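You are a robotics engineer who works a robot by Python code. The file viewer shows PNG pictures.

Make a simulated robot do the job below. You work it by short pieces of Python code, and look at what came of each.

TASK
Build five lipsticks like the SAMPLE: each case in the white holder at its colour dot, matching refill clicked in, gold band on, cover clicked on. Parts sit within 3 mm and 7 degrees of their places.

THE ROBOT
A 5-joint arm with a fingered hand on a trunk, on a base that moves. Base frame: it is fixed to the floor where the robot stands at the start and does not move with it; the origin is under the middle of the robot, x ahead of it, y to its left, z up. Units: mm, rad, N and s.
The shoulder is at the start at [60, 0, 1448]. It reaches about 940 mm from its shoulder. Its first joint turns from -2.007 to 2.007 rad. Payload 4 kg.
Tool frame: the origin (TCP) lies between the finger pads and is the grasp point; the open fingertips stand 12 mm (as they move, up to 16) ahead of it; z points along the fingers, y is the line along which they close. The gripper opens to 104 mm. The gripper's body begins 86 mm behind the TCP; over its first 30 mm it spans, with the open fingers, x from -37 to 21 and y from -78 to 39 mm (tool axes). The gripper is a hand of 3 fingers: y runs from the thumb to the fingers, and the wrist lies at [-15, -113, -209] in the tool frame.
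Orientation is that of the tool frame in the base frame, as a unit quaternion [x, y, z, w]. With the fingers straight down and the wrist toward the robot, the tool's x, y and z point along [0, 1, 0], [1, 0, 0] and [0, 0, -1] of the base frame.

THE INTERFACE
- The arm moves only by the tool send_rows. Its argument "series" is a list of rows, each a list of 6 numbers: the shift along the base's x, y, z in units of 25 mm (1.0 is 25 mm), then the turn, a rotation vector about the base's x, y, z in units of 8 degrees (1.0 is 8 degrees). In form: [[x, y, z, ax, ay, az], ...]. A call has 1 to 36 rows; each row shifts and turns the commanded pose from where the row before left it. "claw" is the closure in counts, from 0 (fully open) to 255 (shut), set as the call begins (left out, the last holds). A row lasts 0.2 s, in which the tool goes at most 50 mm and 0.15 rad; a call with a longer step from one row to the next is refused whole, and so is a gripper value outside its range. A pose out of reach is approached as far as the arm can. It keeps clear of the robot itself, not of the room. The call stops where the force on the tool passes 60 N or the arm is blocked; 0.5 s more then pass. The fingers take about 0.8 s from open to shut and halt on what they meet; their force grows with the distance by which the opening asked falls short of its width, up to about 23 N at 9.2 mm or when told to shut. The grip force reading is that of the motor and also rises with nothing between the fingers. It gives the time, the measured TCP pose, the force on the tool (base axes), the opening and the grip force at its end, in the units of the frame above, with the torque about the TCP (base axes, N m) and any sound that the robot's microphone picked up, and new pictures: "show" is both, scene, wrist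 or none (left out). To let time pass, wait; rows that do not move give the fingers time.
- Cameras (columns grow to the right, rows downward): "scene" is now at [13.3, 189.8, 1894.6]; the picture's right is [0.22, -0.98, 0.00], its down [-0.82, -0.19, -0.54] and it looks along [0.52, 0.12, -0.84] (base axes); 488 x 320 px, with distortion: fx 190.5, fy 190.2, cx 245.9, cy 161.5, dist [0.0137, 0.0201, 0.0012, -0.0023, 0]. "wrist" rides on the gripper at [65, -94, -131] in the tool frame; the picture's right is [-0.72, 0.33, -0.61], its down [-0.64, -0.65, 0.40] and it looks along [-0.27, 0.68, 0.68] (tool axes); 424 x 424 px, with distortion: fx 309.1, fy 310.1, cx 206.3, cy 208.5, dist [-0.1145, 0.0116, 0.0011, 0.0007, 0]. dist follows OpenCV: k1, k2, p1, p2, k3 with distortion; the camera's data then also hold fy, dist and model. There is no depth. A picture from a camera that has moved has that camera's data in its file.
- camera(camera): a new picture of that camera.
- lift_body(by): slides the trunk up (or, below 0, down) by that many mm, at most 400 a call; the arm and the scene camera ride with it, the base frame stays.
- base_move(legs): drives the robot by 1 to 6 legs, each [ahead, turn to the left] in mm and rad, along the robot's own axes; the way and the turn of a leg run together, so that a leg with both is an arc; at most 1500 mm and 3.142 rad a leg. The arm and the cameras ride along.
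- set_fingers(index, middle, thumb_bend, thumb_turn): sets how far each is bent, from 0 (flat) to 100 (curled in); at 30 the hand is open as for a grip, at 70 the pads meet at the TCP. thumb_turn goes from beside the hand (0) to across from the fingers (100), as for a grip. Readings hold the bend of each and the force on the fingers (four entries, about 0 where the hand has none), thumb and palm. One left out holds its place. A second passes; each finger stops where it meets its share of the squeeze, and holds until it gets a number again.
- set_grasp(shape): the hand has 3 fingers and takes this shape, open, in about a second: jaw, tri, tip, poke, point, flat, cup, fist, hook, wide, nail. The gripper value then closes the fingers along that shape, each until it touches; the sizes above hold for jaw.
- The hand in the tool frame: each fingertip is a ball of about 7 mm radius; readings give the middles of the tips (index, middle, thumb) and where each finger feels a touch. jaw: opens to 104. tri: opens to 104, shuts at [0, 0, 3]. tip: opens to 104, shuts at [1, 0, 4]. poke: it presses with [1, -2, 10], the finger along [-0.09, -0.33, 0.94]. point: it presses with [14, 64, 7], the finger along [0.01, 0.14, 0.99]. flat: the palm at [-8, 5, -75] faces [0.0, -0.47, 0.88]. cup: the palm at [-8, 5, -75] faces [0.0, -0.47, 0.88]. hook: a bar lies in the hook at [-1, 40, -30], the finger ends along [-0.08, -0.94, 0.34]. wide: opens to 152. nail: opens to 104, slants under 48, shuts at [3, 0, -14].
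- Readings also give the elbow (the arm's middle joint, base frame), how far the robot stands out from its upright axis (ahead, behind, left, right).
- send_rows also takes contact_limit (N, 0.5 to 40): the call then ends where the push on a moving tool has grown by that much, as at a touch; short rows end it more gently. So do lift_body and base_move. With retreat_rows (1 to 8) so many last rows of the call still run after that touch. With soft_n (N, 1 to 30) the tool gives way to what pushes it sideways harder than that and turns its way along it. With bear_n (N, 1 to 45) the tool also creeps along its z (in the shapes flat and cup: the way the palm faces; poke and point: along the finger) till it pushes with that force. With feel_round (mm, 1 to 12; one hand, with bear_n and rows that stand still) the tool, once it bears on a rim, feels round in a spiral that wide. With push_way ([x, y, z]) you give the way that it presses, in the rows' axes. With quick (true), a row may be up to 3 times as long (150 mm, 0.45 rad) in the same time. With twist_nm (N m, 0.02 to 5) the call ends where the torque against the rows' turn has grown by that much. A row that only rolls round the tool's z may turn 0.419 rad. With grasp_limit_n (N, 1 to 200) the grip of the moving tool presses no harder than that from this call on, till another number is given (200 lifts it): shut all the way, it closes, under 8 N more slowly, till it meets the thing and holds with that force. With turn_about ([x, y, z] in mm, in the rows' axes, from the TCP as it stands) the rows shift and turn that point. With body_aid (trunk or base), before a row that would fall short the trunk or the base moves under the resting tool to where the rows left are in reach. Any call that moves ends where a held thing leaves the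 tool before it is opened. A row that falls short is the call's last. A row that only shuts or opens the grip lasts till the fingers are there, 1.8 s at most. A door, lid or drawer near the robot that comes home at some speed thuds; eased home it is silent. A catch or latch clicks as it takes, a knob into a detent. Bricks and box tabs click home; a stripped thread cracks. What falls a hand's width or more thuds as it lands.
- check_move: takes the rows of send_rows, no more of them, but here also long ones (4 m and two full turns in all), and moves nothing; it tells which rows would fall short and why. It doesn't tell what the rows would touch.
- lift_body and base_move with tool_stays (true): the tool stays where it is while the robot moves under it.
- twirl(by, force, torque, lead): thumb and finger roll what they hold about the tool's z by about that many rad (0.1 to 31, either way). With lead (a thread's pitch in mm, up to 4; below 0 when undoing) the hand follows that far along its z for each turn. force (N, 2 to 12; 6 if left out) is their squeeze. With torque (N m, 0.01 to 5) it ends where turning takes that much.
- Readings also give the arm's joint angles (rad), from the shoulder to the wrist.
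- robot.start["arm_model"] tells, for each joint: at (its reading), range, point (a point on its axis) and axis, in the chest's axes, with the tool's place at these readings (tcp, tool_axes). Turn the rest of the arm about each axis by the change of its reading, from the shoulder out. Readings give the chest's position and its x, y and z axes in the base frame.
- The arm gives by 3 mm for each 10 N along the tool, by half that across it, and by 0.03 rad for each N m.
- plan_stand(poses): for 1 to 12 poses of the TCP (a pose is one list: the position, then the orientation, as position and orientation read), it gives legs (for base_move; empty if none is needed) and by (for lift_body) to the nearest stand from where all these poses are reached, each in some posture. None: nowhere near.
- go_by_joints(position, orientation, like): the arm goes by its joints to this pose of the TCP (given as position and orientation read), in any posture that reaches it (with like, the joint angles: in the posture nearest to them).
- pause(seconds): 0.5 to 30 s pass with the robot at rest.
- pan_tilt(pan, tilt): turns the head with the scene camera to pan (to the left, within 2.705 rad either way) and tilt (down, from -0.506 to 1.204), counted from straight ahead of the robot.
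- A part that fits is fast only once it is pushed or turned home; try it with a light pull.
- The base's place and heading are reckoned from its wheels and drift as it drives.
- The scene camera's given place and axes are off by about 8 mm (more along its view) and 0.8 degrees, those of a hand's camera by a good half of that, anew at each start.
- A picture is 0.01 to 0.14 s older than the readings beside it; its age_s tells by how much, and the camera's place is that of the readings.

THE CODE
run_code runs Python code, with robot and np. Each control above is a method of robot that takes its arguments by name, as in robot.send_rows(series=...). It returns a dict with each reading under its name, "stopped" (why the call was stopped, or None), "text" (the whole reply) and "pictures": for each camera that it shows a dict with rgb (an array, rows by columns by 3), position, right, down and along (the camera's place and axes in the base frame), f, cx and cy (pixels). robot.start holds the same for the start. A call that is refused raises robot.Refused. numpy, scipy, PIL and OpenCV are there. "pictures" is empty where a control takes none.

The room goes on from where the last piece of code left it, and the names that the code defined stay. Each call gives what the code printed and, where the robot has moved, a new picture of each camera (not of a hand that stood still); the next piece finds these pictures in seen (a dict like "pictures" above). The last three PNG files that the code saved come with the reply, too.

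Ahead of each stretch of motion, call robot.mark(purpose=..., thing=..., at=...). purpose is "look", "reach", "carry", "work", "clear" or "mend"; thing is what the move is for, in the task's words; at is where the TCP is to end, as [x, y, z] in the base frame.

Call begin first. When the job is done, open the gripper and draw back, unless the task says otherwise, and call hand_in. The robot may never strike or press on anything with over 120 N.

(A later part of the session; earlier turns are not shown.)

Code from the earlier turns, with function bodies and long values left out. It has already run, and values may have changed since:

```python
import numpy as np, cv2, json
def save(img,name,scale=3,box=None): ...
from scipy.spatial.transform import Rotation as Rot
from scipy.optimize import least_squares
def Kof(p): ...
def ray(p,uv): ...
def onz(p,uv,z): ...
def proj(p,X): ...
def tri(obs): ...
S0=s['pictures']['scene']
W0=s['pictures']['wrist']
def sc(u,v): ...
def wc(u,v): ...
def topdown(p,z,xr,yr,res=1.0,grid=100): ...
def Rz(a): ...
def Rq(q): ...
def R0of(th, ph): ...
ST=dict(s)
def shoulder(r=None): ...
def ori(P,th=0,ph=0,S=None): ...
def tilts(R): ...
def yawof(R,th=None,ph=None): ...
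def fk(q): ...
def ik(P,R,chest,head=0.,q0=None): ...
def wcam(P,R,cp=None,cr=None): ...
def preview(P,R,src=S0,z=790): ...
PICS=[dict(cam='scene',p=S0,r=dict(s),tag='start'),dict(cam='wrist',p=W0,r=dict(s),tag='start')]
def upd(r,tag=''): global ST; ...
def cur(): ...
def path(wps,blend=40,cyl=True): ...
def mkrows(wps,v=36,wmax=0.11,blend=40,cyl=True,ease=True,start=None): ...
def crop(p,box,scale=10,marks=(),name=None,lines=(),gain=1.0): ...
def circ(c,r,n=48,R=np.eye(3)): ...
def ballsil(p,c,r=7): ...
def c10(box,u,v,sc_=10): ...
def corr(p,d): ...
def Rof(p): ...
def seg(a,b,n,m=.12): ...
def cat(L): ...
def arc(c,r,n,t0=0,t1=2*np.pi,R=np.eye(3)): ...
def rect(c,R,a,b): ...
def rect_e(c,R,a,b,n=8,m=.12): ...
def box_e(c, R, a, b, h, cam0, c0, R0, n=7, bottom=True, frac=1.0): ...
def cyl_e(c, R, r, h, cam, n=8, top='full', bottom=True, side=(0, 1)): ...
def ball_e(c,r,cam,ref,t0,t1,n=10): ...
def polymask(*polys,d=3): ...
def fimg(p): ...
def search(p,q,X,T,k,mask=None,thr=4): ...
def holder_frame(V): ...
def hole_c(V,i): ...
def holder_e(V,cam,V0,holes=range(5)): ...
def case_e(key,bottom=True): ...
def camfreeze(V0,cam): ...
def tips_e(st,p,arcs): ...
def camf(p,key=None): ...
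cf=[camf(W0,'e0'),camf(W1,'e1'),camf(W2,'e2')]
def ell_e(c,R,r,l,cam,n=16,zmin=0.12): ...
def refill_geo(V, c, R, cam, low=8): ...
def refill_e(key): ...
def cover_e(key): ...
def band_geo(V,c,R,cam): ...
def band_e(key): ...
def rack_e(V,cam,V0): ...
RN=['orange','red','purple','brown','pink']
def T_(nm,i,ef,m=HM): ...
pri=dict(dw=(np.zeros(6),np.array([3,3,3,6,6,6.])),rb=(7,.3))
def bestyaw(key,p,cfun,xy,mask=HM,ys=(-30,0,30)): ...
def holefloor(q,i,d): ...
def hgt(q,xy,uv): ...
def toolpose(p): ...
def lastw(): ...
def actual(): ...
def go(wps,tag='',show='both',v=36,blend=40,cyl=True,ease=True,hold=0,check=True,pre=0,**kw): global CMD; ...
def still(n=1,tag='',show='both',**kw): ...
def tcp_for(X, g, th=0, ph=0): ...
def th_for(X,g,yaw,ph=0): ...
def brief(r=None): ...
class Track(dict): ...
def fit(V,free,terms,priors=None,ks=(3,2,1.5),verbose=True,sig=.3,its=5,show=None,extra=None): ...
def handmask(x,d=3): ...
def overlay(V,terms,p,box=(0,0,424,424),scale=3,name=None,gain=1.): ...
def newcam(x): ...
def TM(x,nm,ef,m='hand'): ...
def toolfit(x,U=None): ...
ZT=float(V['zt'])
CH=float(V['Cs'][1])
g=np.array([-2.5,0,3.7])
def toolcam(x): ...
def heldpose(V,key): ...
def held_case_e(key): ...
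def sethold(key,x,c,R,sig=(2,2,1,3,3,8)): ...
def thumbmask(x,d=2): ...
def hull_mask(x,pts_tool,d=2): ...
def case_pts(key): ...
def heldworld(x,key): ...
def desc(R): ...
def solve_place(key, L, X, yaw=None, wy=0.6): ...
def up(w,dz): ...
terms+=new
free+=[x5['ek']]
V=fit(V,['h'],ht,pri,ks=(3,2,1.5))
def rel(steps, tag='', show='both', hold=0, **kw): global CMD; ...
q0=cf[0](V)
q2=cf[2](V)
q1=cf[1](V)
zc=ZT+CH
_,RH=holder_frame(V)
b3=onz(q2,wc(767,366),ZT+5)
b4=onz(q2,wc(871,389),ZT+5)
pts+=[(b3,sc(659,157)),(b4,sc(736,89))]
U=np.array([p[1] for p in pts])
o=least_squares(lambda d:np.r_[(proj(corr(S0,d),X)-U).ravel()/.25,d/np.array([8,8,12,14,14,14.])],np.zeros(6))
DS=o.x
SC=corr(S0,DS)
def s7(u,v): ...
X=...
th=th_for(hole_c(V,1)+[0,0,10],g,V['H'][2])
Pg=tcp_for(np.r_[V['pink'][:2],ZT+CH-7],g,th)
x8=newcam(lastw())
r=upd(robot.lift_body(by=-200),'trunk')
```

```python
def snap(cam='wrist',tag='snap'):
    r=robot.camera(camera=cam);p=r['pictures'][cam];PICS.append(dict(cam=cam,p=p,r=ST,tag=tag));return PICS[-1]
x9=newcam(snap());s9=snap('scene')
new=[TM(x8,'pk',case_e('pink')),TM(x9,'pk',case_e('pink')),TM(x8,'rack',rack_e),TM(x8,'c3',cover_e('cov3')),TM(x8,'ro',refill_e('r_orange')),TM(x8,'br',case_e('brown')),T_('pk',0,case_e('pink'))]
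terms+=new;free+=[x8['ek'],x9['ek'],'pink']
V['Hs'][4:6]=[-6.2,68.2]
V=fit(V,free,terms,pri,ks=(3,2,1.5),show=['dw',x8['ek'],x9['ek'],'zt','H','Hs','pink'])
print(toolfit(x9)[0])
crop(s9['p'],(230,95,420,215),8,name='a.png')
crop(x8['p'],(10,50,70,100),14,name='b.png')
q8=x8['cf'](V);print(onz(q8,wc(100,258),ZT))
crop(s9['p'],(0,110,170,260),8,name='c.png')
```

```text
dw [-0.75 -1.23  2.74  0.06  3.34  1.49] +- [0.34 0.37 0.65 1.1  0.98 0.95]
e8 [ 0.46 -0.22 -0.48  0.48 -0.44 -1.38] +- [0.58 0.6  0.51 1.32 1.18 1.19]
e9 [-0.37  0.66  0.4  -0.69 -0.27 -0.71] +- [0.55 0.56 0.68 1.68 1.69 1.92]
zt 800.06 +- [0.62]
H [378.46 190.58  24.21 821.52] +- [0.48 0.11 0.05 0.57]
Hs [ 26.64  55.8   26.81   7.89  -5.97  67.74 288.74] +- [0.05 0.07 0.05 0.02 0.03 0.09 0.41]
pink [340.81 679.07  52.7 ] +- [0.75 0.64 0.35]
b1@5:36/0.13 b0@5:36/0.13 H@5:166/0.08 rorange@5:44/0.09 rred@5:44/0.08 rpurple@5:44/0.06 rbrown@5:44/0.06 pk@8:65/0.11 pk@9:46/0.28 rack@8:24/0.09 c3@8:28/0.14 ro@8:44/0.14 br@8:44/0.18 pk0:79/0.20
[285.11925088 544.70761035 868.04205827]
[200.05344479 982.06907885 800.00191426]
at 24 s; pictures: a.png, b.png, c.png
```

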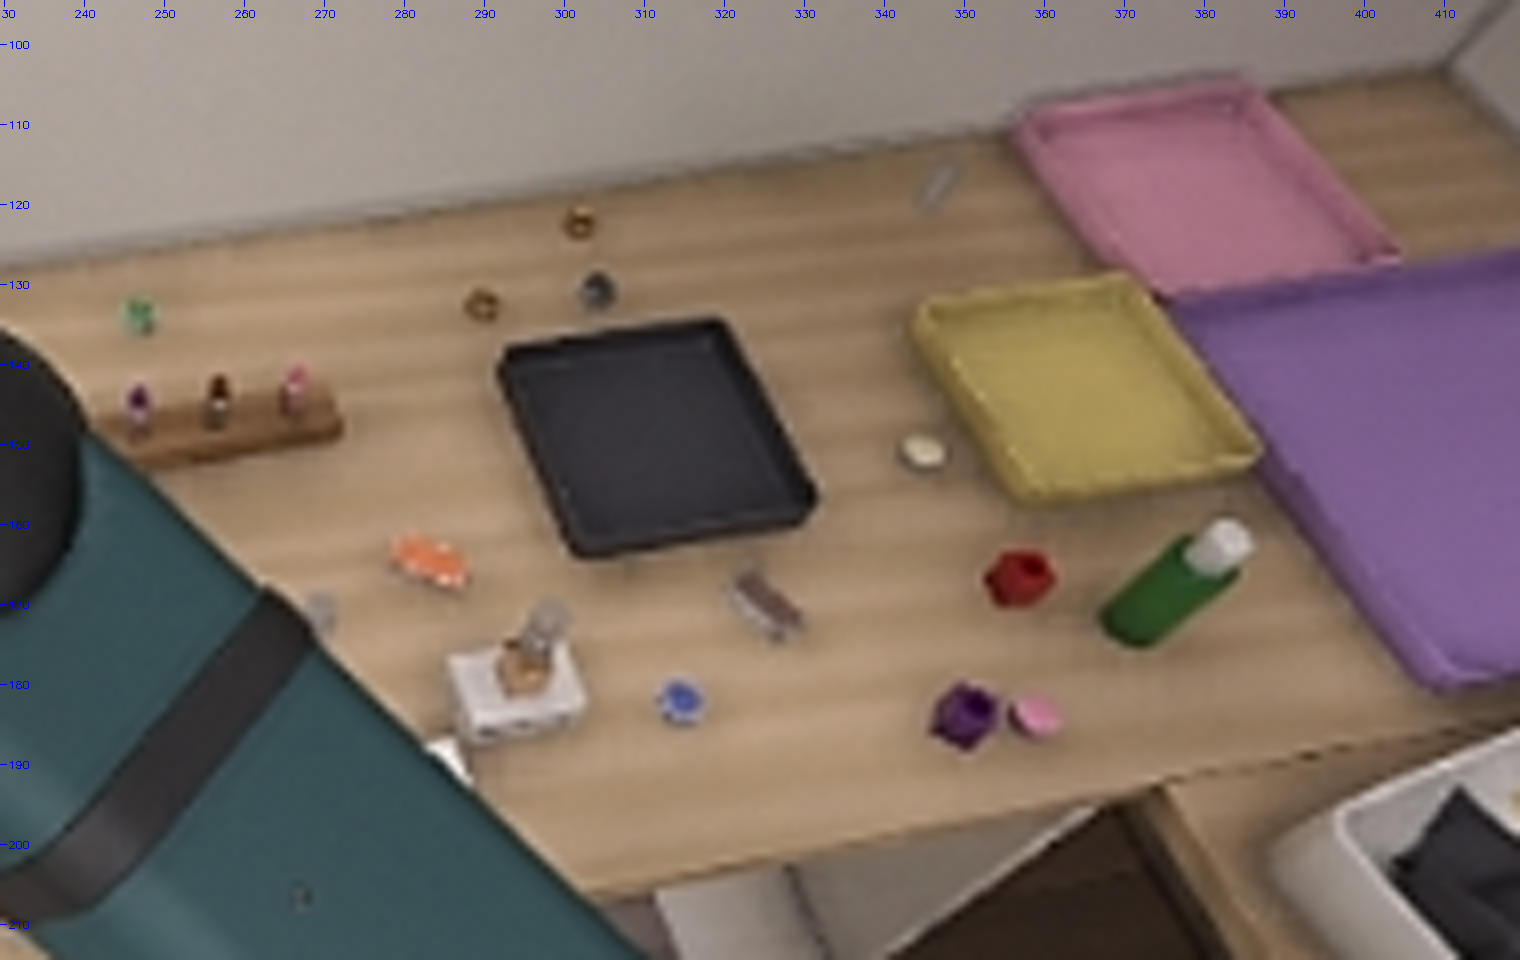

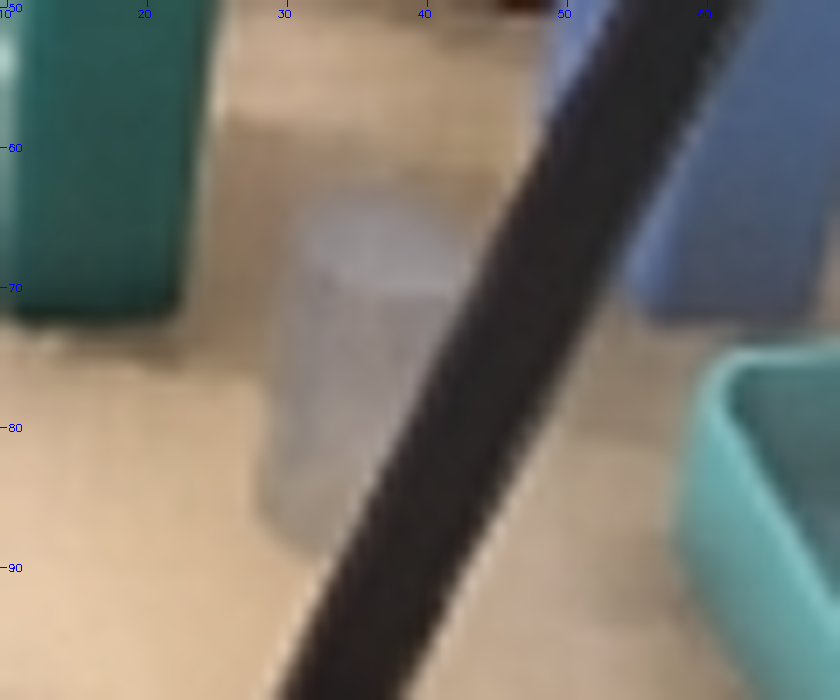

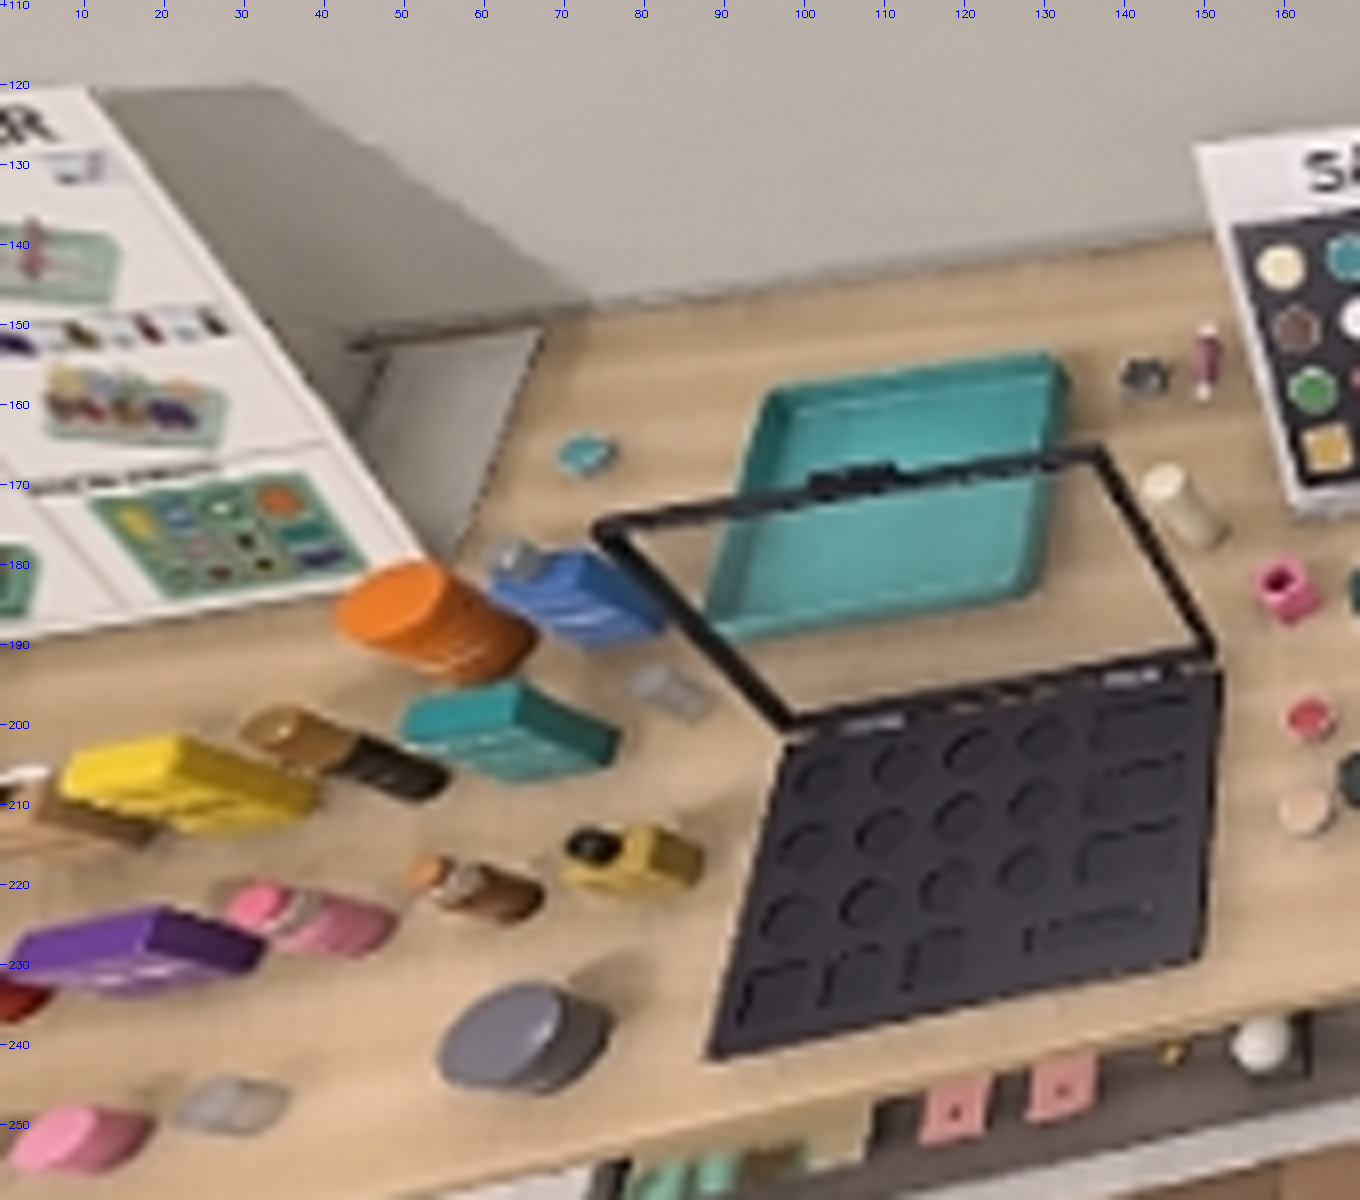

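```python
q0=cf[0](V)
lidT=tri([(q8,wc(500,440)),(q0,wc(663,409))]);lidB=tri([(q8,wc(290,680)),(q0,wc(470,568))]);cream=tri([(q8,wc(463,541)),(q0,wc(583,528))]);print(lidT,lidB,cream)
th=10.
Pg=tcp_for(np.r_[V['pink'][:2],ZT+CH-7],g,th);Rg=ori(Pg,th)
for dz in(0,28):
    print([ (Rg.T@(lidB[0]+(lidT[0]-lidB[0])*t-Pg-[0,0,dz])).round(0).tolist() for t in(0,.25,.5,.75,1)],(Rg.T@(cream[0]-Pg-[0,0,dz])).round(0))
CMD=np.array([285,545,868.5,9,0])
r=go([(*Pg[:2],Pg[2]+28,th,0)],'pre_pink',v=28,claw=150)
x10=newcam(lastw());save(x10['p']['rgb'],'a.png',2)
tm=[TM(x10,'pk',case_e('pink'))]
U=fit(V,['pink'],tm,pri,ks=(4,2,1.5));print(U['pink'])
```

```text
(array([337.99374219, 722.64596644, 975.37776706]), [0.5415140533133153, 0.5415140533134071]) (array([297.5075804 , 704.82708502, 810.97208711]), [0.5439841045977831, 0.5439841045978864]) (array([372.672005  , 756.56732549, 865.54149959]), [0.21511478787000132, 0.21511478786996835])
[[44.0, -6.0, 26.0], [46.0, 4.0, -16.0], [48.0, 14.0, -57.0], [50.0, 23.0, -99.0], [52.0, 33.0, -140.0]] [ 26.  81. -33.]
[[40.0, -6.0, 53.0], [41.0, 4.0, 12.0], [43.0, 14.0, -30.0], [45.0, 23.0, -71.0], [47.0, 33.0, -112.0]] [21. 81. -6.]
t 25.5 P [339.1, 679.5, 857.1] th,ph [ 9.9 -0.3] yaw 52.7 F [0.4, 1.0, 0.5] M [-0.01, 0.01, 0.02] w 41.8 gf 0.1 stop None
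   cam-derived [ 3.398e+02  6.801e+02  8.566e+02  9.900e+00 -2.000e-01] minus cmd [ 0.4 -0.   0.2 -0.1 -0.2]
pink [341.47 679.6   51.25] +- [0.05 0.04 0.25]
pk@10:56/0.15
[341.46789389 679.60355199  51.25084138]
at 25 s; pictures: scene, wrist, a.png
```

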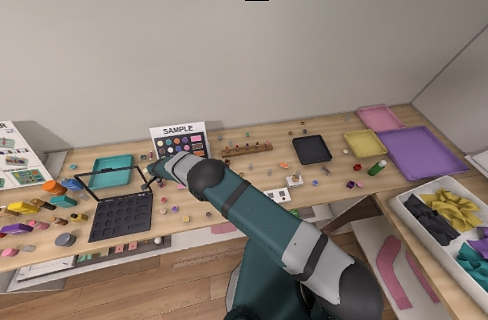

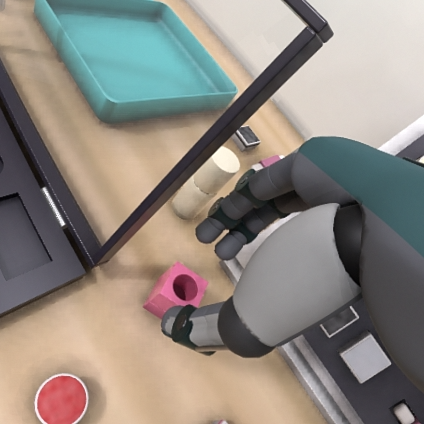

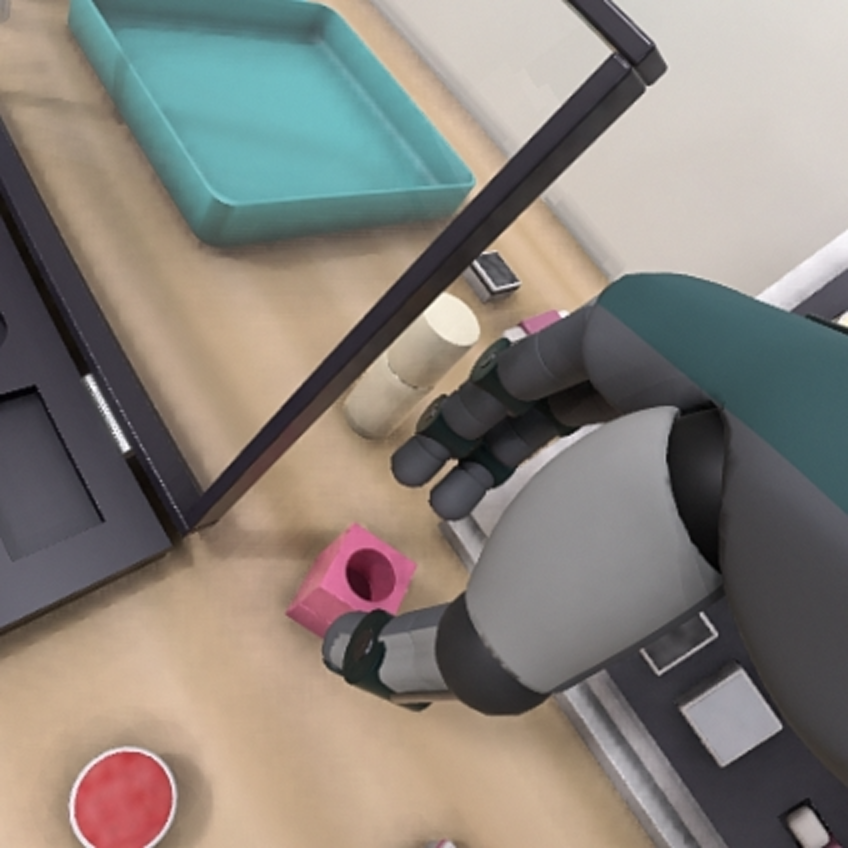

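```python
def to_grasp(x,X,g,th,ph=0):
    Pg=tcp_for(X,g,th,ph);off=toolfit(x)[0]-CMD[:3];print('   Pg',Pg.round(1),'off',off.round(1));return np.r_[Pg-off,th,ph]
def fit_held_case(x,key='h',ks=(4,2,1.5),img='a.png'):
    global V
    ht=[('held',x['p'],toolcam(x),held_case_e(key),thumbmask(x))]
    V=fit(V,[key],ht,pri,ks=ks);c,R=heldworld(x,key);print('   held top',c.round(1),desc(R))
    if img: overlay(V,ht,x['p'],(130,210,270,350),6,img)
V['pink']=U['pink']
T=to_grasp(x10,np.r_[V['pink'][:2],ZT+CH-7],g,th)
robot.mark(purpose='reach',thing='pink case',at=T[:3].round(1).tolist())
r=go([T],'at_pink',v=14,show='none')
r=still(1,'grip_pink',claw=255,grasp_limit_n=10)
x11=newcam(lastw())
sethold('h',x11,np.r_[V['pink'][:2],ZT+CH+1],Rz(np.radians(V['pink'][2])));fit_held_case(x11)
```

```text
Pg [340.  680.7 828.5] off [ 0.4 -0.   0.2]
t 26.6 P [340.7, 680.6, 829.1] th,ph [10.  -0.2] yaw 52.7 F [0.2, 0.2, -0.1] M [0.0, -0.04, 0.0] w 41.8 gf 0.1 stop None
t 28.1 P [340.8, 680.6, 829.1] th,ph [10.  -0.2] yaw 52.7 F [1.1, 0.1, -0.5] M [-0.02, 0.03, 0.06] w 20.4 gf 9.7 stop None
    ['mean force: [-0.12, 0.05, 0.04]', 'touch: [[6.0, 13.4, 3.7], [-10.9, 11.9, 4.6], [-0.8, -12.6, 2.3]]']
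   tips [[6.5, 16.4, 3.7], [-11.5, 18.1, 3.7], [-0.6, -17.7, 3.4]] ff [6.3, 3.2, 0.0, 0.0, 9.4, 0.0] bend [62.0, 62.0, 63.0, 100.0]
   cam-derived [ 3.407e+02  6.815e+02  8.292e+02  9.900e+00 -1.000e-01] minus cmd [ 1.1  0.7  0.9 -0.1 -0.1]
h [-0.5  -0.71 -3.42  0.89 -0.77 -0.62] +- [0.13 0.2  0.26 0.23 0.16 0.18]
held:72/0.12
   held top [341.1 680.3 832.5] lean(x,y) [-0.2  1.1] yaw 52.0
at 28 s; pictures: scene, wrist, a.png
```

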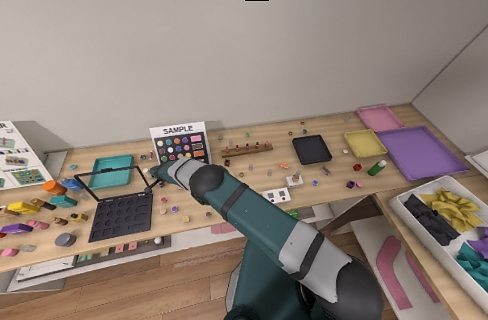

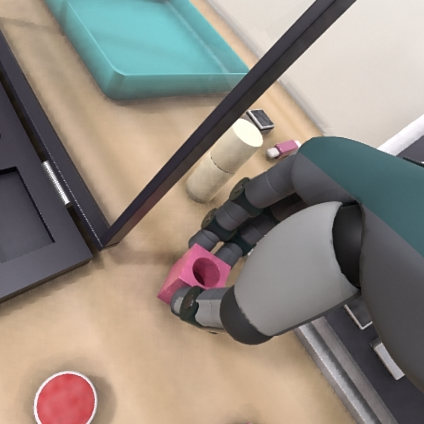

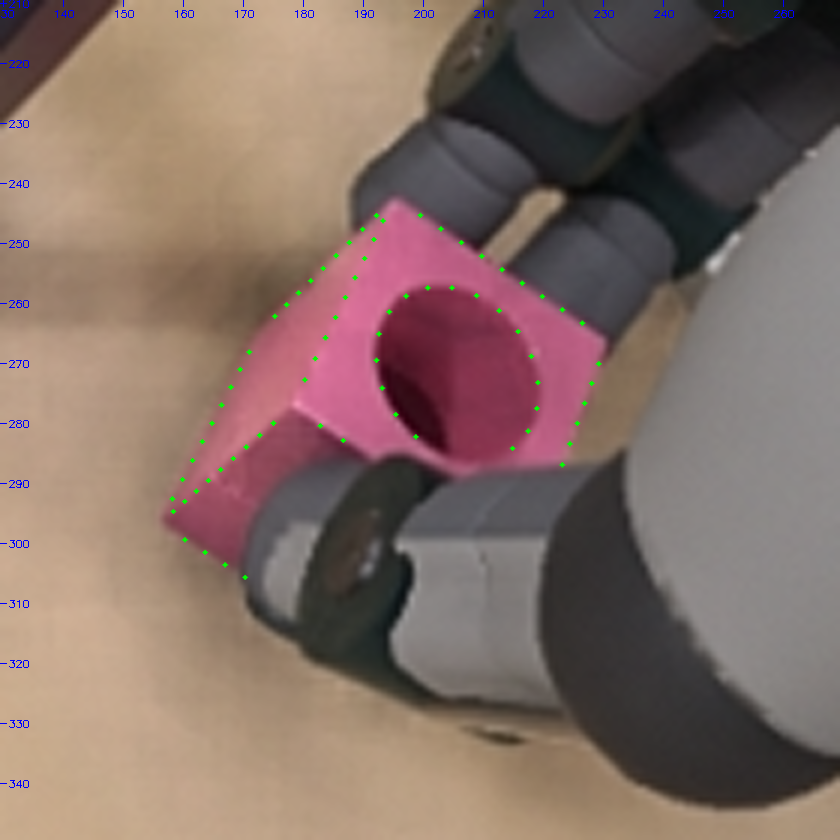

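```python
SEAT={}
def seated_e(k):
    def f(V,cam,V0):
        a,h,rb=V['Cs'];x,y,yw=V['s_'+k];c=np.array([x,y,V['H'][3]+V['sz']]);R=Rz(np.radians(yw))
        c0=np.array([*V0['s_'+k][:2],V0['H'][3]+V0['sz']]);R0=Rz(np.radians(V0['s_'+k][2]))
        return cat([box_e(c,R,a,a,17,camfreeze(V0,cam),c0,R0,bottom=False,frac=.9),arc(c,rb,16)])
    return f
V['sz']=np.array(17.5)
HI=dict(red=0,pink=1,orange=2,purple=3,brown=4)
def addseat(k): V['s_'+k]=np.r_[hole_c(V,HI[k])[:2],V['H'][2]];SEAT[k]=0
addseat('orange')
def holder_free_e(V,cam,V0):
    c,R=holder_frame(V);hs,pitch,dn,dr,off,Wd,Ln=V['Hs'];L=[]
    for k,i in HI.items():
        if k not in SEAT: L.append(rect_e(hole_c(V,i),R,hs,hs,6))
        L.append(arc(hole_c(V,i)-R[:,0]*dn,dr,14))
    C=rect(c+R[:,0]*off,R,Wd,Ln)
    L+=[seg(C[0],C[1],8),seg(C[1],C[2],36,.03),seg(C[2],C[3],8),seg(C[3],C[0],36,.03)]
    return cat(L)
def stack_mask(x,d=2):
    q=corr(x['p'],V['dw']+V[x['ek']]);m=np.zeros((424,424),np.uint8);_,RH=holder_frame(V)
    for k,st in SEAT.items():
        c=np.r_[V['s_'+k][:2],V['H'][3]];T=np.array(rect(c,RH,26,26));sets=[np.vstack([T,T+[0,0,18]])]
        if st>0: sets.append(np.vstack([circ(c+[0,0,18],12 if st>1 else 9,12),circ(c+[0,0,64 if st<3 else 70],11 if st>2 else 7,12)]))
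        for S_ in sets:
            if (((S_-q['position'])@Rof(q))[:,2]>30).all():
                u=proj(q,S_)
                if np.abs(u-212).max()<450: m|=polymask(cv2.convexHull(u.astype(np.float32))[:,0],d=d)
    return m
LM={'rack':rack_e,'cov1':cover_e('cov1'),'band1':band_e('band1'),'band0':band_e('band0'),'brown':case_e('brown')}
LM.update({'r_'+k:refill_e('r_'+k) for k in RN})
def localize(x,extra_mask=None,ks=(4,2,1.5),holder=True):
    global V
    newcam(x);m=x['m'] if extra_mask is None else x['m']|extra_mask
    m2=m|stack_mask(x)
    tm=([TM(x,'H',holder_free_e,m2)] if holder else [])+[TM(x,k,f,m2) for k,f in LM.items()]
    V=fit(V,[x['ek']],tm,pri,ks=ks);x['tm']=tm;print('   tool fit',toolfit(x)[0].round(1),'minus cmd',(toolfit(x)[0]-CMD[:3]).round(1));return tm
def over_hole(k):
    x=newcam(lastw());tm=localize(x,hull_mask(x,case_pts('h')));fit_held_case(x,ks=(3,2,1.5),img=None)
    c,R=heldworld(x,'h');d=c-R[:,2]*CH-hole_c(V,HI[k]);print('   bottom-hole',d.round(2))
    overlay(V,tm+[('held',x['p'],toolcam(x),held_case_e('h'),thumbmask(x))],x['p'],(50,190,260,360),5,'a.png');return x,d
T=solve_place('h',CH,hole_c(V,1)+[0,0,6],V['H'][2])
robot.mark(purpose='carry',thing='pink case',at=up(T,-20)[:3].round(1).tolist())
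r=go([up(CMD,30)+[-4,-12,0,0,0],(315,590,875,CMD[3],0),up(T,18),T],'over_pink',v=34,blend=30)
x12,d=over_hole('pink')
```

```text
plan [355.6 243.2 855.6] [9.8 0.8] lean(x,y) [-0.5  0.7] yaw 22.5
t 31.8 P [354.1, 241.5, 858.3] th,ph [9.8 0.7] yaw 23.5 F [0.4, 0.1, -0.9] M [0.01, 0.0, -0.03] w 20.5 gf 10.1 stop None
    ['touch: [[5.4, 12.8, 4.2], [-10.3, 12.6, 3.9], [-0.3, -12.7, 2.6]]']
   cam-derived [3.544e+02 2.431e+02 8.580e+02 9.800e+00 8.000e-01] minus cmd [-1.2 -0.1  2.3  0.  -0.1]
e12 [-0.25  0.13  0.15  0.57  0.72 -0.04] +- [0.1  0.06 0.05 0.2  0.35 0.19]
H@12:191/0.07 rack@12:44/0.04 band1@12:25/0.19 band0@12:36/0.14 brown@12:73/0.14 r_orange@12:43/0.09 r_red@12:44/0.08 r_purple@12:44/0.09 r_brown@12:16/0.04
   tool fit [354.4 243.2 857.8] minus cmd [-1.2 -0.   2.1]
h [-0.94 -1.08 -3.62  0.28  0.18  0.66] +- [0.13 0.21 0.27 0.25 0.14 0.18]
held:71/0.09
   held top [354.  241.3 861.2] lean(x,y) [-0.5 -0.3] yaw 21.2
   bottom-hole [-1.35 -0.04  8.26]
at 32 s; pictures: scene, wrist, a.png
```

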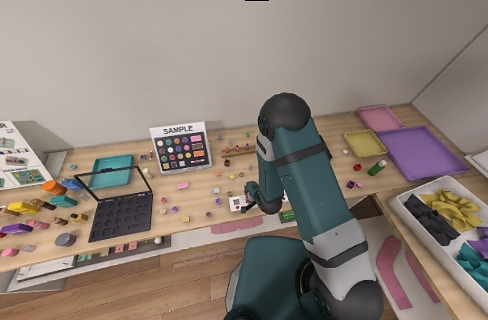

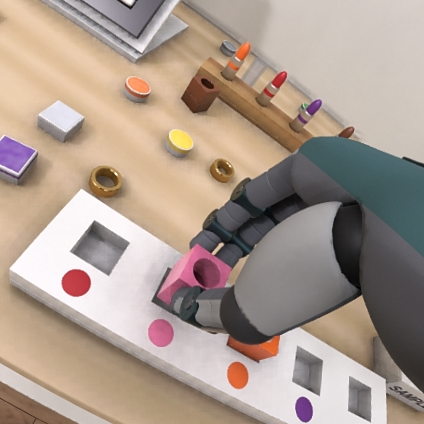

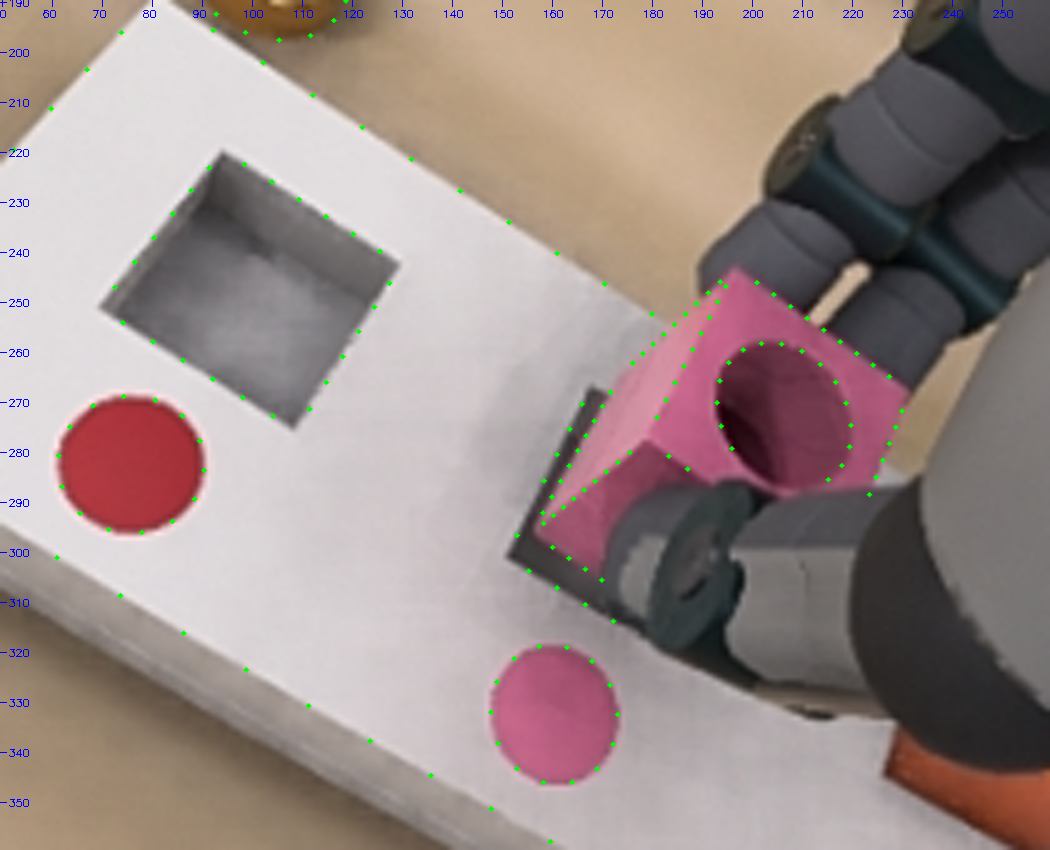

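```python
def cmd_off(x):
    P,R=toolfit(x);return np.r_[P,tilts(R)]-CMD
def lower(T,dist,tag,limit=4,step=3,**kw):
    global CMD
    d0=T-CMD;n=int(np.ceil(dist/step));c0=CMD.copy()
    r=rel([d0]+[(0,0,-dist/n)]*n,tag,contact_limit=limit,**kw)
    if r['stopped']: CMD[2]=(actual()[2]+r['position'][2])/2-OFF[2]
    return r
OFF=cmd_off(x12);print(OFF)
T=solve_place('h',CH,hole_c(V,1)+[0,0,4],V['H'][2],wy=.9)-OFF
r=lower(T,20,'in_pink')
x13=newcam(lastw());crop(x13['p'],(50,190,260,360),5,name='a.png')
```

```text
[-1.17733687 -0.00960732  2.1418419  -0.01341659 -0.01778979]
   plan [355.5 243.9 853.4] [8.4 0.5] lean(x,y) [-0.8  1.1] yaw 23.1
t 34.1 P [356.5, 242.5, 836.3] th,ph [8.6 0.5] yaw 24.9 F [-1.5, -0.7, 0.9] M [0.04, -0.02, 0.01] w 19.9 gf 10.2 stop stopped in row 8: the force on the tool changed by as much as was asked; the commanded pose now lies on the row's line, as far along as the tool got
    ['touch: [[6.1, 12.4, 4.9], [-11.0, 11.5, 4.4], [-0.7, -12.9, 2.7]]', "stopped in row 8: the force on the tool changed by as much as was asked; the commanded pose now lies on the row's line, as far along as the tool got"]
   ff [6.1, 3.5, 0.1, 0.0, 10.4, 0.0]
   cam-derived [3.559e+02 2.447e+02 8.373e+02 8.700e+00 6.000e-01] minus cmd [-0.8  0.8  6.   0.3  0.1]
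at 34 s; pictures: scene, wrist, a.png
```

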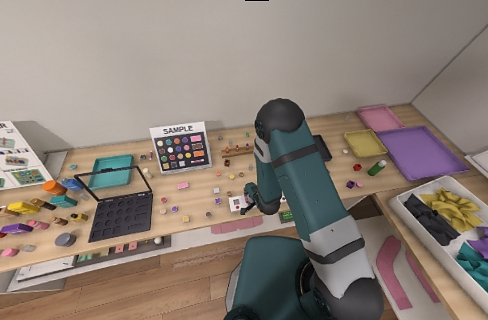

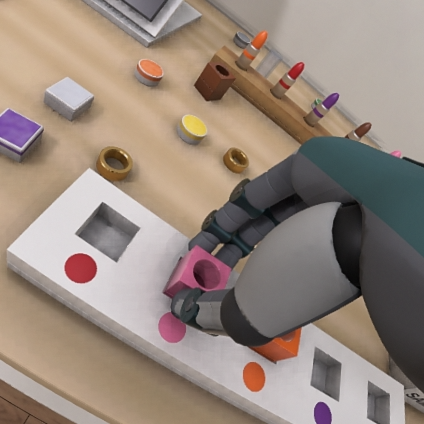

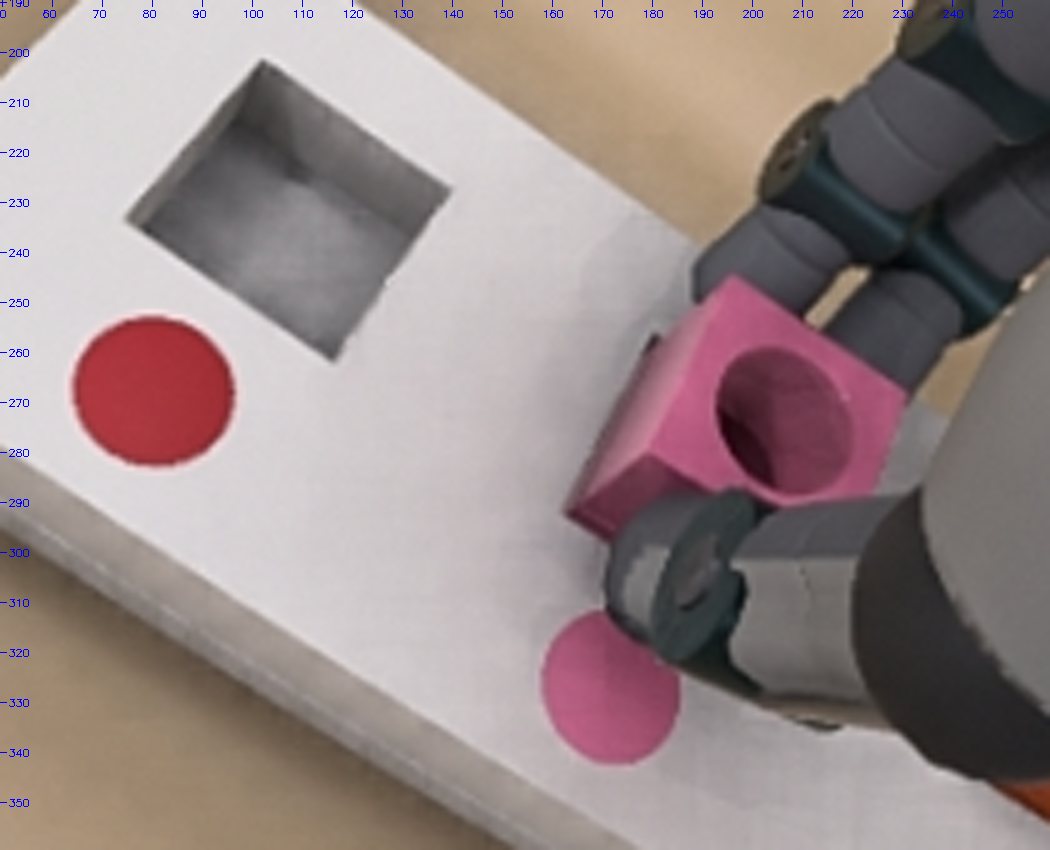

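```python
addseat('pink')
OBS={'sample':(511,35,12,912),'sampleblock':(505,38,42,828),'green':(668,-372,20,905),'cov1':(536,267,11,842),'cov2':(526,165,11,842),'cov3':(670,414,11,842),'cream':(373,757,10,866),
 'brown':(535,397,17.5,832),'red':(671,-286,17.5,832),'purple':(557,-243,17.5,832),'farcov':(1041,-253,11,842)}
for k in RN: OBS['r_'+k]=(*V['r_'+k],8,873)
def handballs(w):
    h=w/2;B=[]
    for x in(6,-11.5):
        B+=[(x,h+7.5,4,7.5),(x+1,h+15,-4,8.5),(x+2,.85*h+26,-14,10),(x+3,.7*h+34,-27,10),(x+4,.5*h+40,-42,12),(x+4,.3*h+38,-60,13),(x+3,30,-80,16)]
    B+=[(0,-h-7.5,3,7.5),(0,-h-15,-6,10),(0,-.7*h-27,-24,11),(0,-.4*h-33,-45,16),(-3,-40,-75,27),(-8,-20,-105,35),(65,-94,-131,30)]
    return np.array(B,float)
def clearance(wps,w,held=(),skip=(),blend=40,cyl=True,lim=25):
    D=path([CMD]+[np.r_[a,np.zeros(5-len(a))] for a in wps],blend,cyl)[::2];B=np.vstack([handballs(w)]+[np.array(h,float)[None] for h in held]);best={}
    O=dict(OBS)
    for k,st in SEAT.items():
        O['seat_'+k]=(*V['s_'+k][:2],17,839.5)
        if st>0: O['stick_'+k]=(*V['s_'+k][:2],11.5 if st>1 else 8,886 if st<3 else 892)
    for d in D:
        C=d[:3]+B[:,:3]@ori(d[:3],d[3],d[4]).T
        for k,(x,y,r_,zt) in O.items():
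            if k in skip: continue
            a=np.hypot(C[:,0]-x,C[:,1]-y)-r_;b=C[:,2]-zt
            e=(np.where((a>0)&(b>0),np.hypot(a,b),np.maximum(a,b))-B[:,3]).min()
            if e<best.get(k,1e9): best[k]=round(float(e),1)
    print('   clearance',{k:v for k,v in best.items() if v<lim});return best
th=th_for(hole_c(V,3)+[0,0,10],g,V['H'][2]);print(th)
Pg=tcp_for(np.r_[V['purple'][:2],ZT+CH-7],g,th);print(Pg,yawof(ori(Pg,th)))
wps=[up(CMD,55),(440,60,945,0,0),(Pg[0]-25,Pg[1]+50,920,th,0),(*Pg[:2],Pg[2]+28,th,0)]
clearance(wps,46,blend=45)
robot.mark(purpose='reach',thing='purple case',at=Pg.round(1).tolist())
r=go(wps,'pre_purple',v=38,blend=45,pre=1,claw=140)
x14=newcam(lastw());save(x14['p']['rgb'],'a.png',3)
tm=[TM(x14,'pu',case_e('purple')),TM(x14,'red',case_e('red'))]
V=fit(V,['purple','red'],tm,pri,ks=(5,3,2,1.5))
```

```text
-2.6891459517324905
[ 557.89690126 -240.90607088  827.95407484] -23.619136522128134
   clearance {'sample': 16.2, 'purple': 17.1, 'seat_pink': 4.0}
t 39.2 P [556.8, -240.3, 856.4] th,ph [-2.6 -0.4] yaw -23.7 F [0.3, -1.0, 0.4] M [-0.01, 0.01, 0.02] w 47.0 gf 0.1 stop None
   cam-derived [ 5.567e+02 -2.401e+02  8.575e+02 -2.600e+00 -2.000e-01] minus cmd [-1.2  0.8  1.6  0.1 -0.2]
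purple [ 555.89 -244.37  -12.31] +- [0.04 0.05 0.27]
red [ 670.76 -287.34   17.5 ] +- [0.08 0.07 0.45]
pu@14:66/0.16 red@14:56/0.08
at 39 s; pictures: scene, wrist, a.png
```

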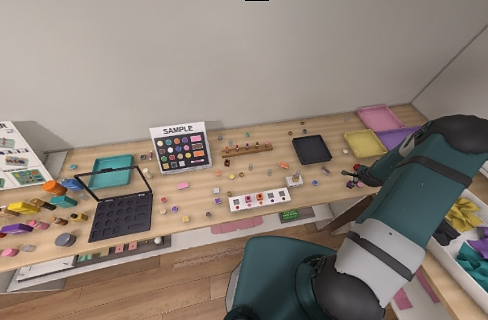

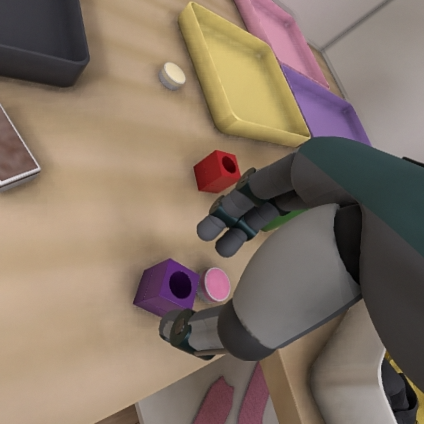

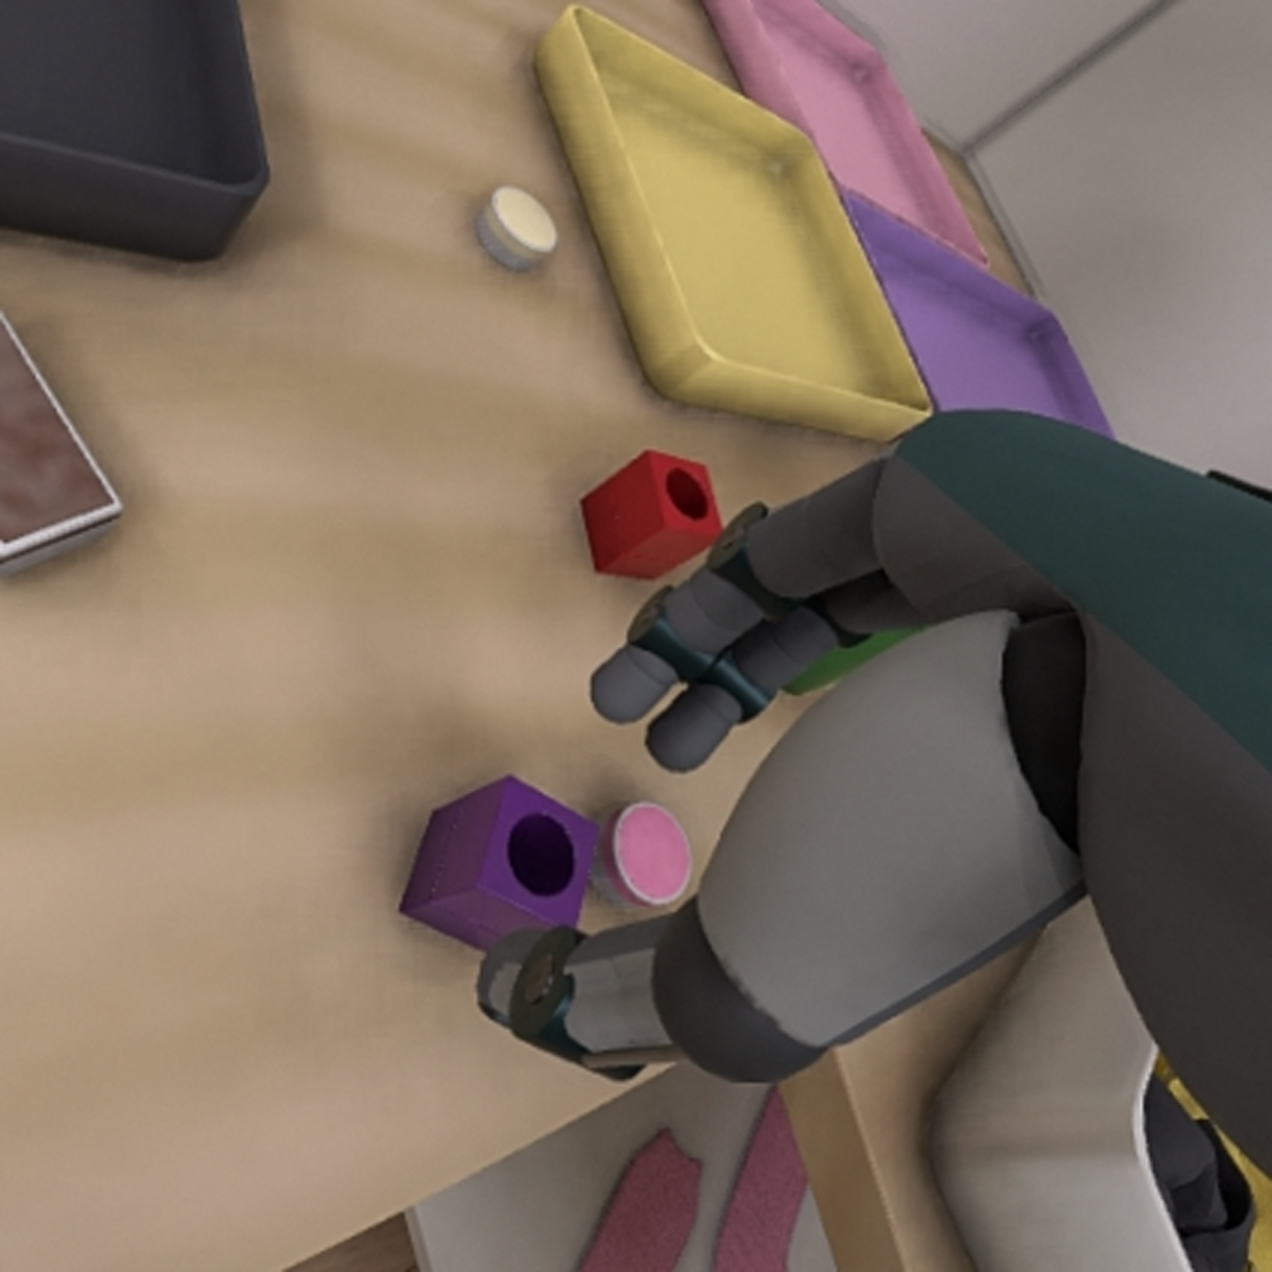

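```python
T=to_grasp(x14,np.r_[V['purple'][:2],ZT+CH-7],np.array([-4.5,0,3.7]),th)
robot.mark(purpose='reach',thing='purple case',at=T[:3].round(1).tolist())
r=go([T],'at_purple',v=14,show='none')
r=still(1,'grip_purple',claw=255,grasp_limit_n=14)
x15=newcam(lastw())
for yw in(-12.3,-23):
    sethold('h',x15,np.r_[V['purple'][:2],ZT+CH+1],Rz(np.radians(yw)));fit_held_case(x15,ks=(5,3,2,1.5),img='a.png' if yw>-20 else 'b.png')
```

```text
Pg [ 557.8 -240.1  827.9] off [-1.2  0.8  1.6]
t 40.2 P [558.9, -241.9, 828.3] th,ph [-2.5 -0.3] yaw -23.5 F [-0.4, -0.5, 0.8] M [-0.04, 0.02, 0.02] w 47.0 gf 0.0 stop None
t 41.7 P [558.7, -241.8, 828.3] th,ph [-2.5 -0.3] yaw -23.5 F [0.4, -0.8, -0.4] M [-0.01, -0.02, 0.02] w 20.6 gf 13.9 stop None
    ['mean force: [-0.05, -0.12, 0.03]', 'touch: [[5.0, 11.3, 3.7], [-11.8, 12.2, 4.0], [1.3, -14.0, 2.1]]']
   tips [[5.7, 15.4, 4.3], [-11.0, 17.4, 3.3], [-0.3, -18.6, 2.7]] ff [7.4, 2.9, 0.0, 0.0, 10.4, 0.1] bend [64.0, 62.0, 61.0, 100.0]
   cam-derived [ 5.595e+02 -2.410e+02  8.269e+02 -2.500e+00 -3.000e-01] minus cmd [ 0.6 -0.   0.6  0.2 -0.3]
h [-4.82 -2.29 -3.73  0.56  0.5   6.07] +- [0.16 0.26 0.3  0.34 0.17 0.33]
held:62/0.12
   held top [ 555.6 -244.3  830.9] lean(x,y) [ 0.1 -0.5] yaw -18.4
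h [-4.82 -2.29 -3.73  0.06  0.47 -4.6 ] +- [0.16 0.26 0.3  0.34 0.18 0.33]
held:62/0.12
   held top [ 555.6 -244.3  830.9] lean(x,y) [ 0.1 -0.6] yaw -18.4
at 42 s; pictures: scene, wrist, a.png, b.png
```

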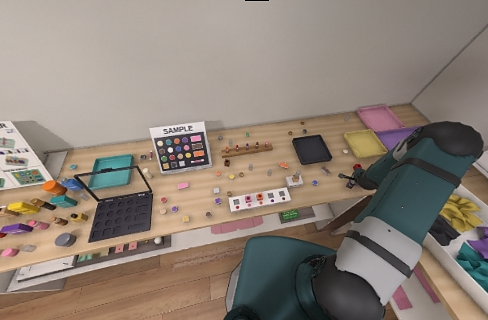

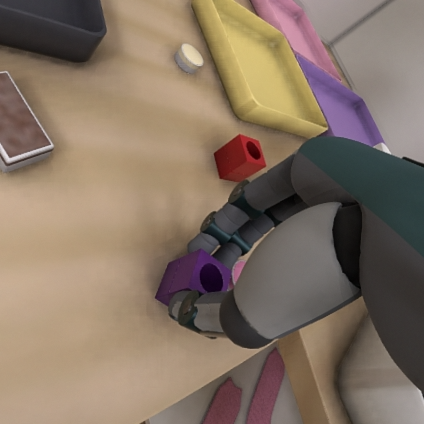

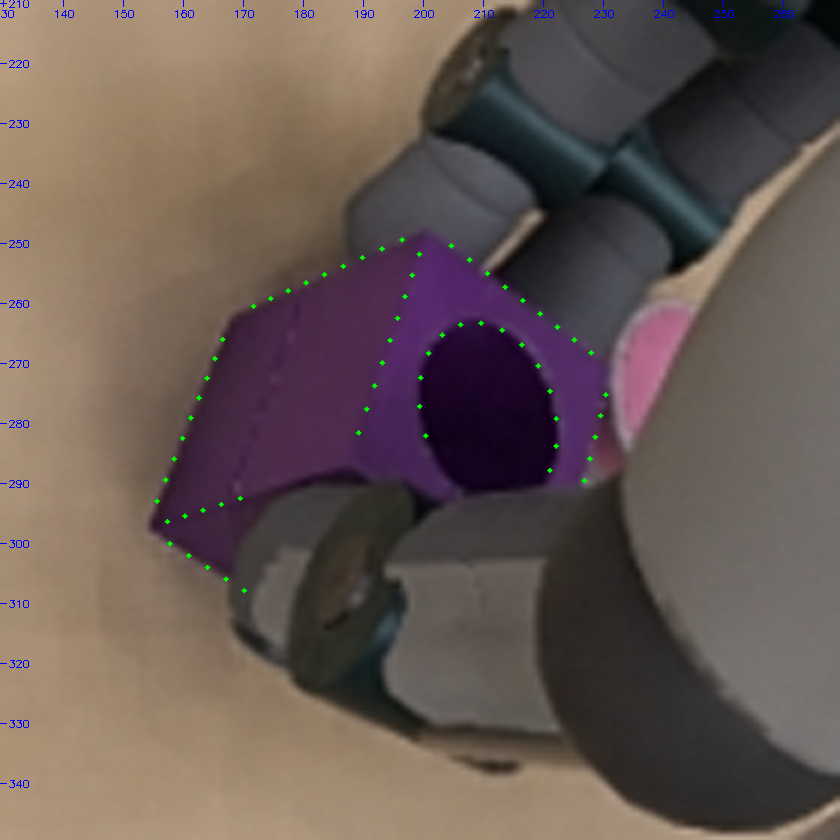

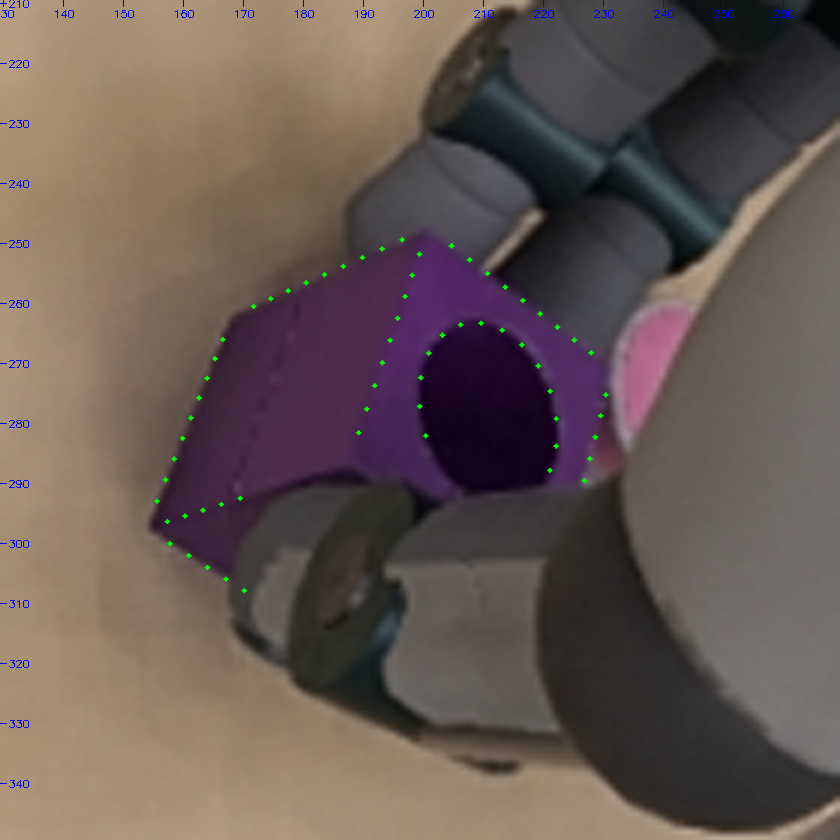

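```python
T=solve_place('h',CH,hole_c(V,3)+[0,0,6],V['H'][2],wy=.5)
wps=[up(CMD,60),(440,-30,948,T[3],0),(T[0]+3,T[1]-25,925,T[3],T[4]),T]
clearance(wps,25,held=[(-4,-2,18,17)],skip=['purple'],blend=45)
robot.mark(purpose='carry',thing='purple case',at=up(T,-20)[:3].round(1).tolist())
r=go(wps,'over_purple',v=34,blend=45)
x16,d=over_hole('purple')
```

```text
plan [401.9 144.2 855. ] [-1.5  0.1] lean(x,y) [ 0.5 -1.4] yaw 28.0
   clearance {'seat_orange': 22.7}
t 45.6 P [401.9, 143.7, 856.5] th,ph [-1.3  0.1] yaw 22.4 F [0.2, -0.2, -0.4] M [-0.01, 0.0, -0.02] w 19.2 gf 13.9 stop None
    ['touch: [[5.5, 10.1, 3.8], [-11.0, 11.5, 3.9], [1.2, -13.9, 3.6]]']
   cam-derived [401.9 145.4 856.5  -1.3  -0. ] minus cmd [ 0.   1.3  1.4  0.3 -0.1]
e16 [ 0.29  0.13 -0.37 -0.78  1.68 -0.45] +- [0.09 0.1  0.07 0.32 0.34 0.23]
H@16:95/0.07 rack@16:63/0.07 cov1@16:31/0.09 band1@16:36/0.13 brown@16:26/0.05 r_red@16:31/0.08 r_purple@16:44/0.07 r_brown@16:44/0.07 r_pink@16:44/0.09
   tool fit [401.9 144.9 857. ] minus cmd [-0.   0.7  2. ]
h [-4.6  -1.84 -3.63  0.41  0.5  -4.04] +- [0.14 0.23 0.27 0.33 0.16 0.24]
held:64/0.14
   held top [401.9 140.  860.7] lean(x,y) [ 0.9 -1.4] yaw 27.2
   bottom-hole [0.07 1.11 7.84]
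at 46 s; pictures: scene, wrist, a.png
```

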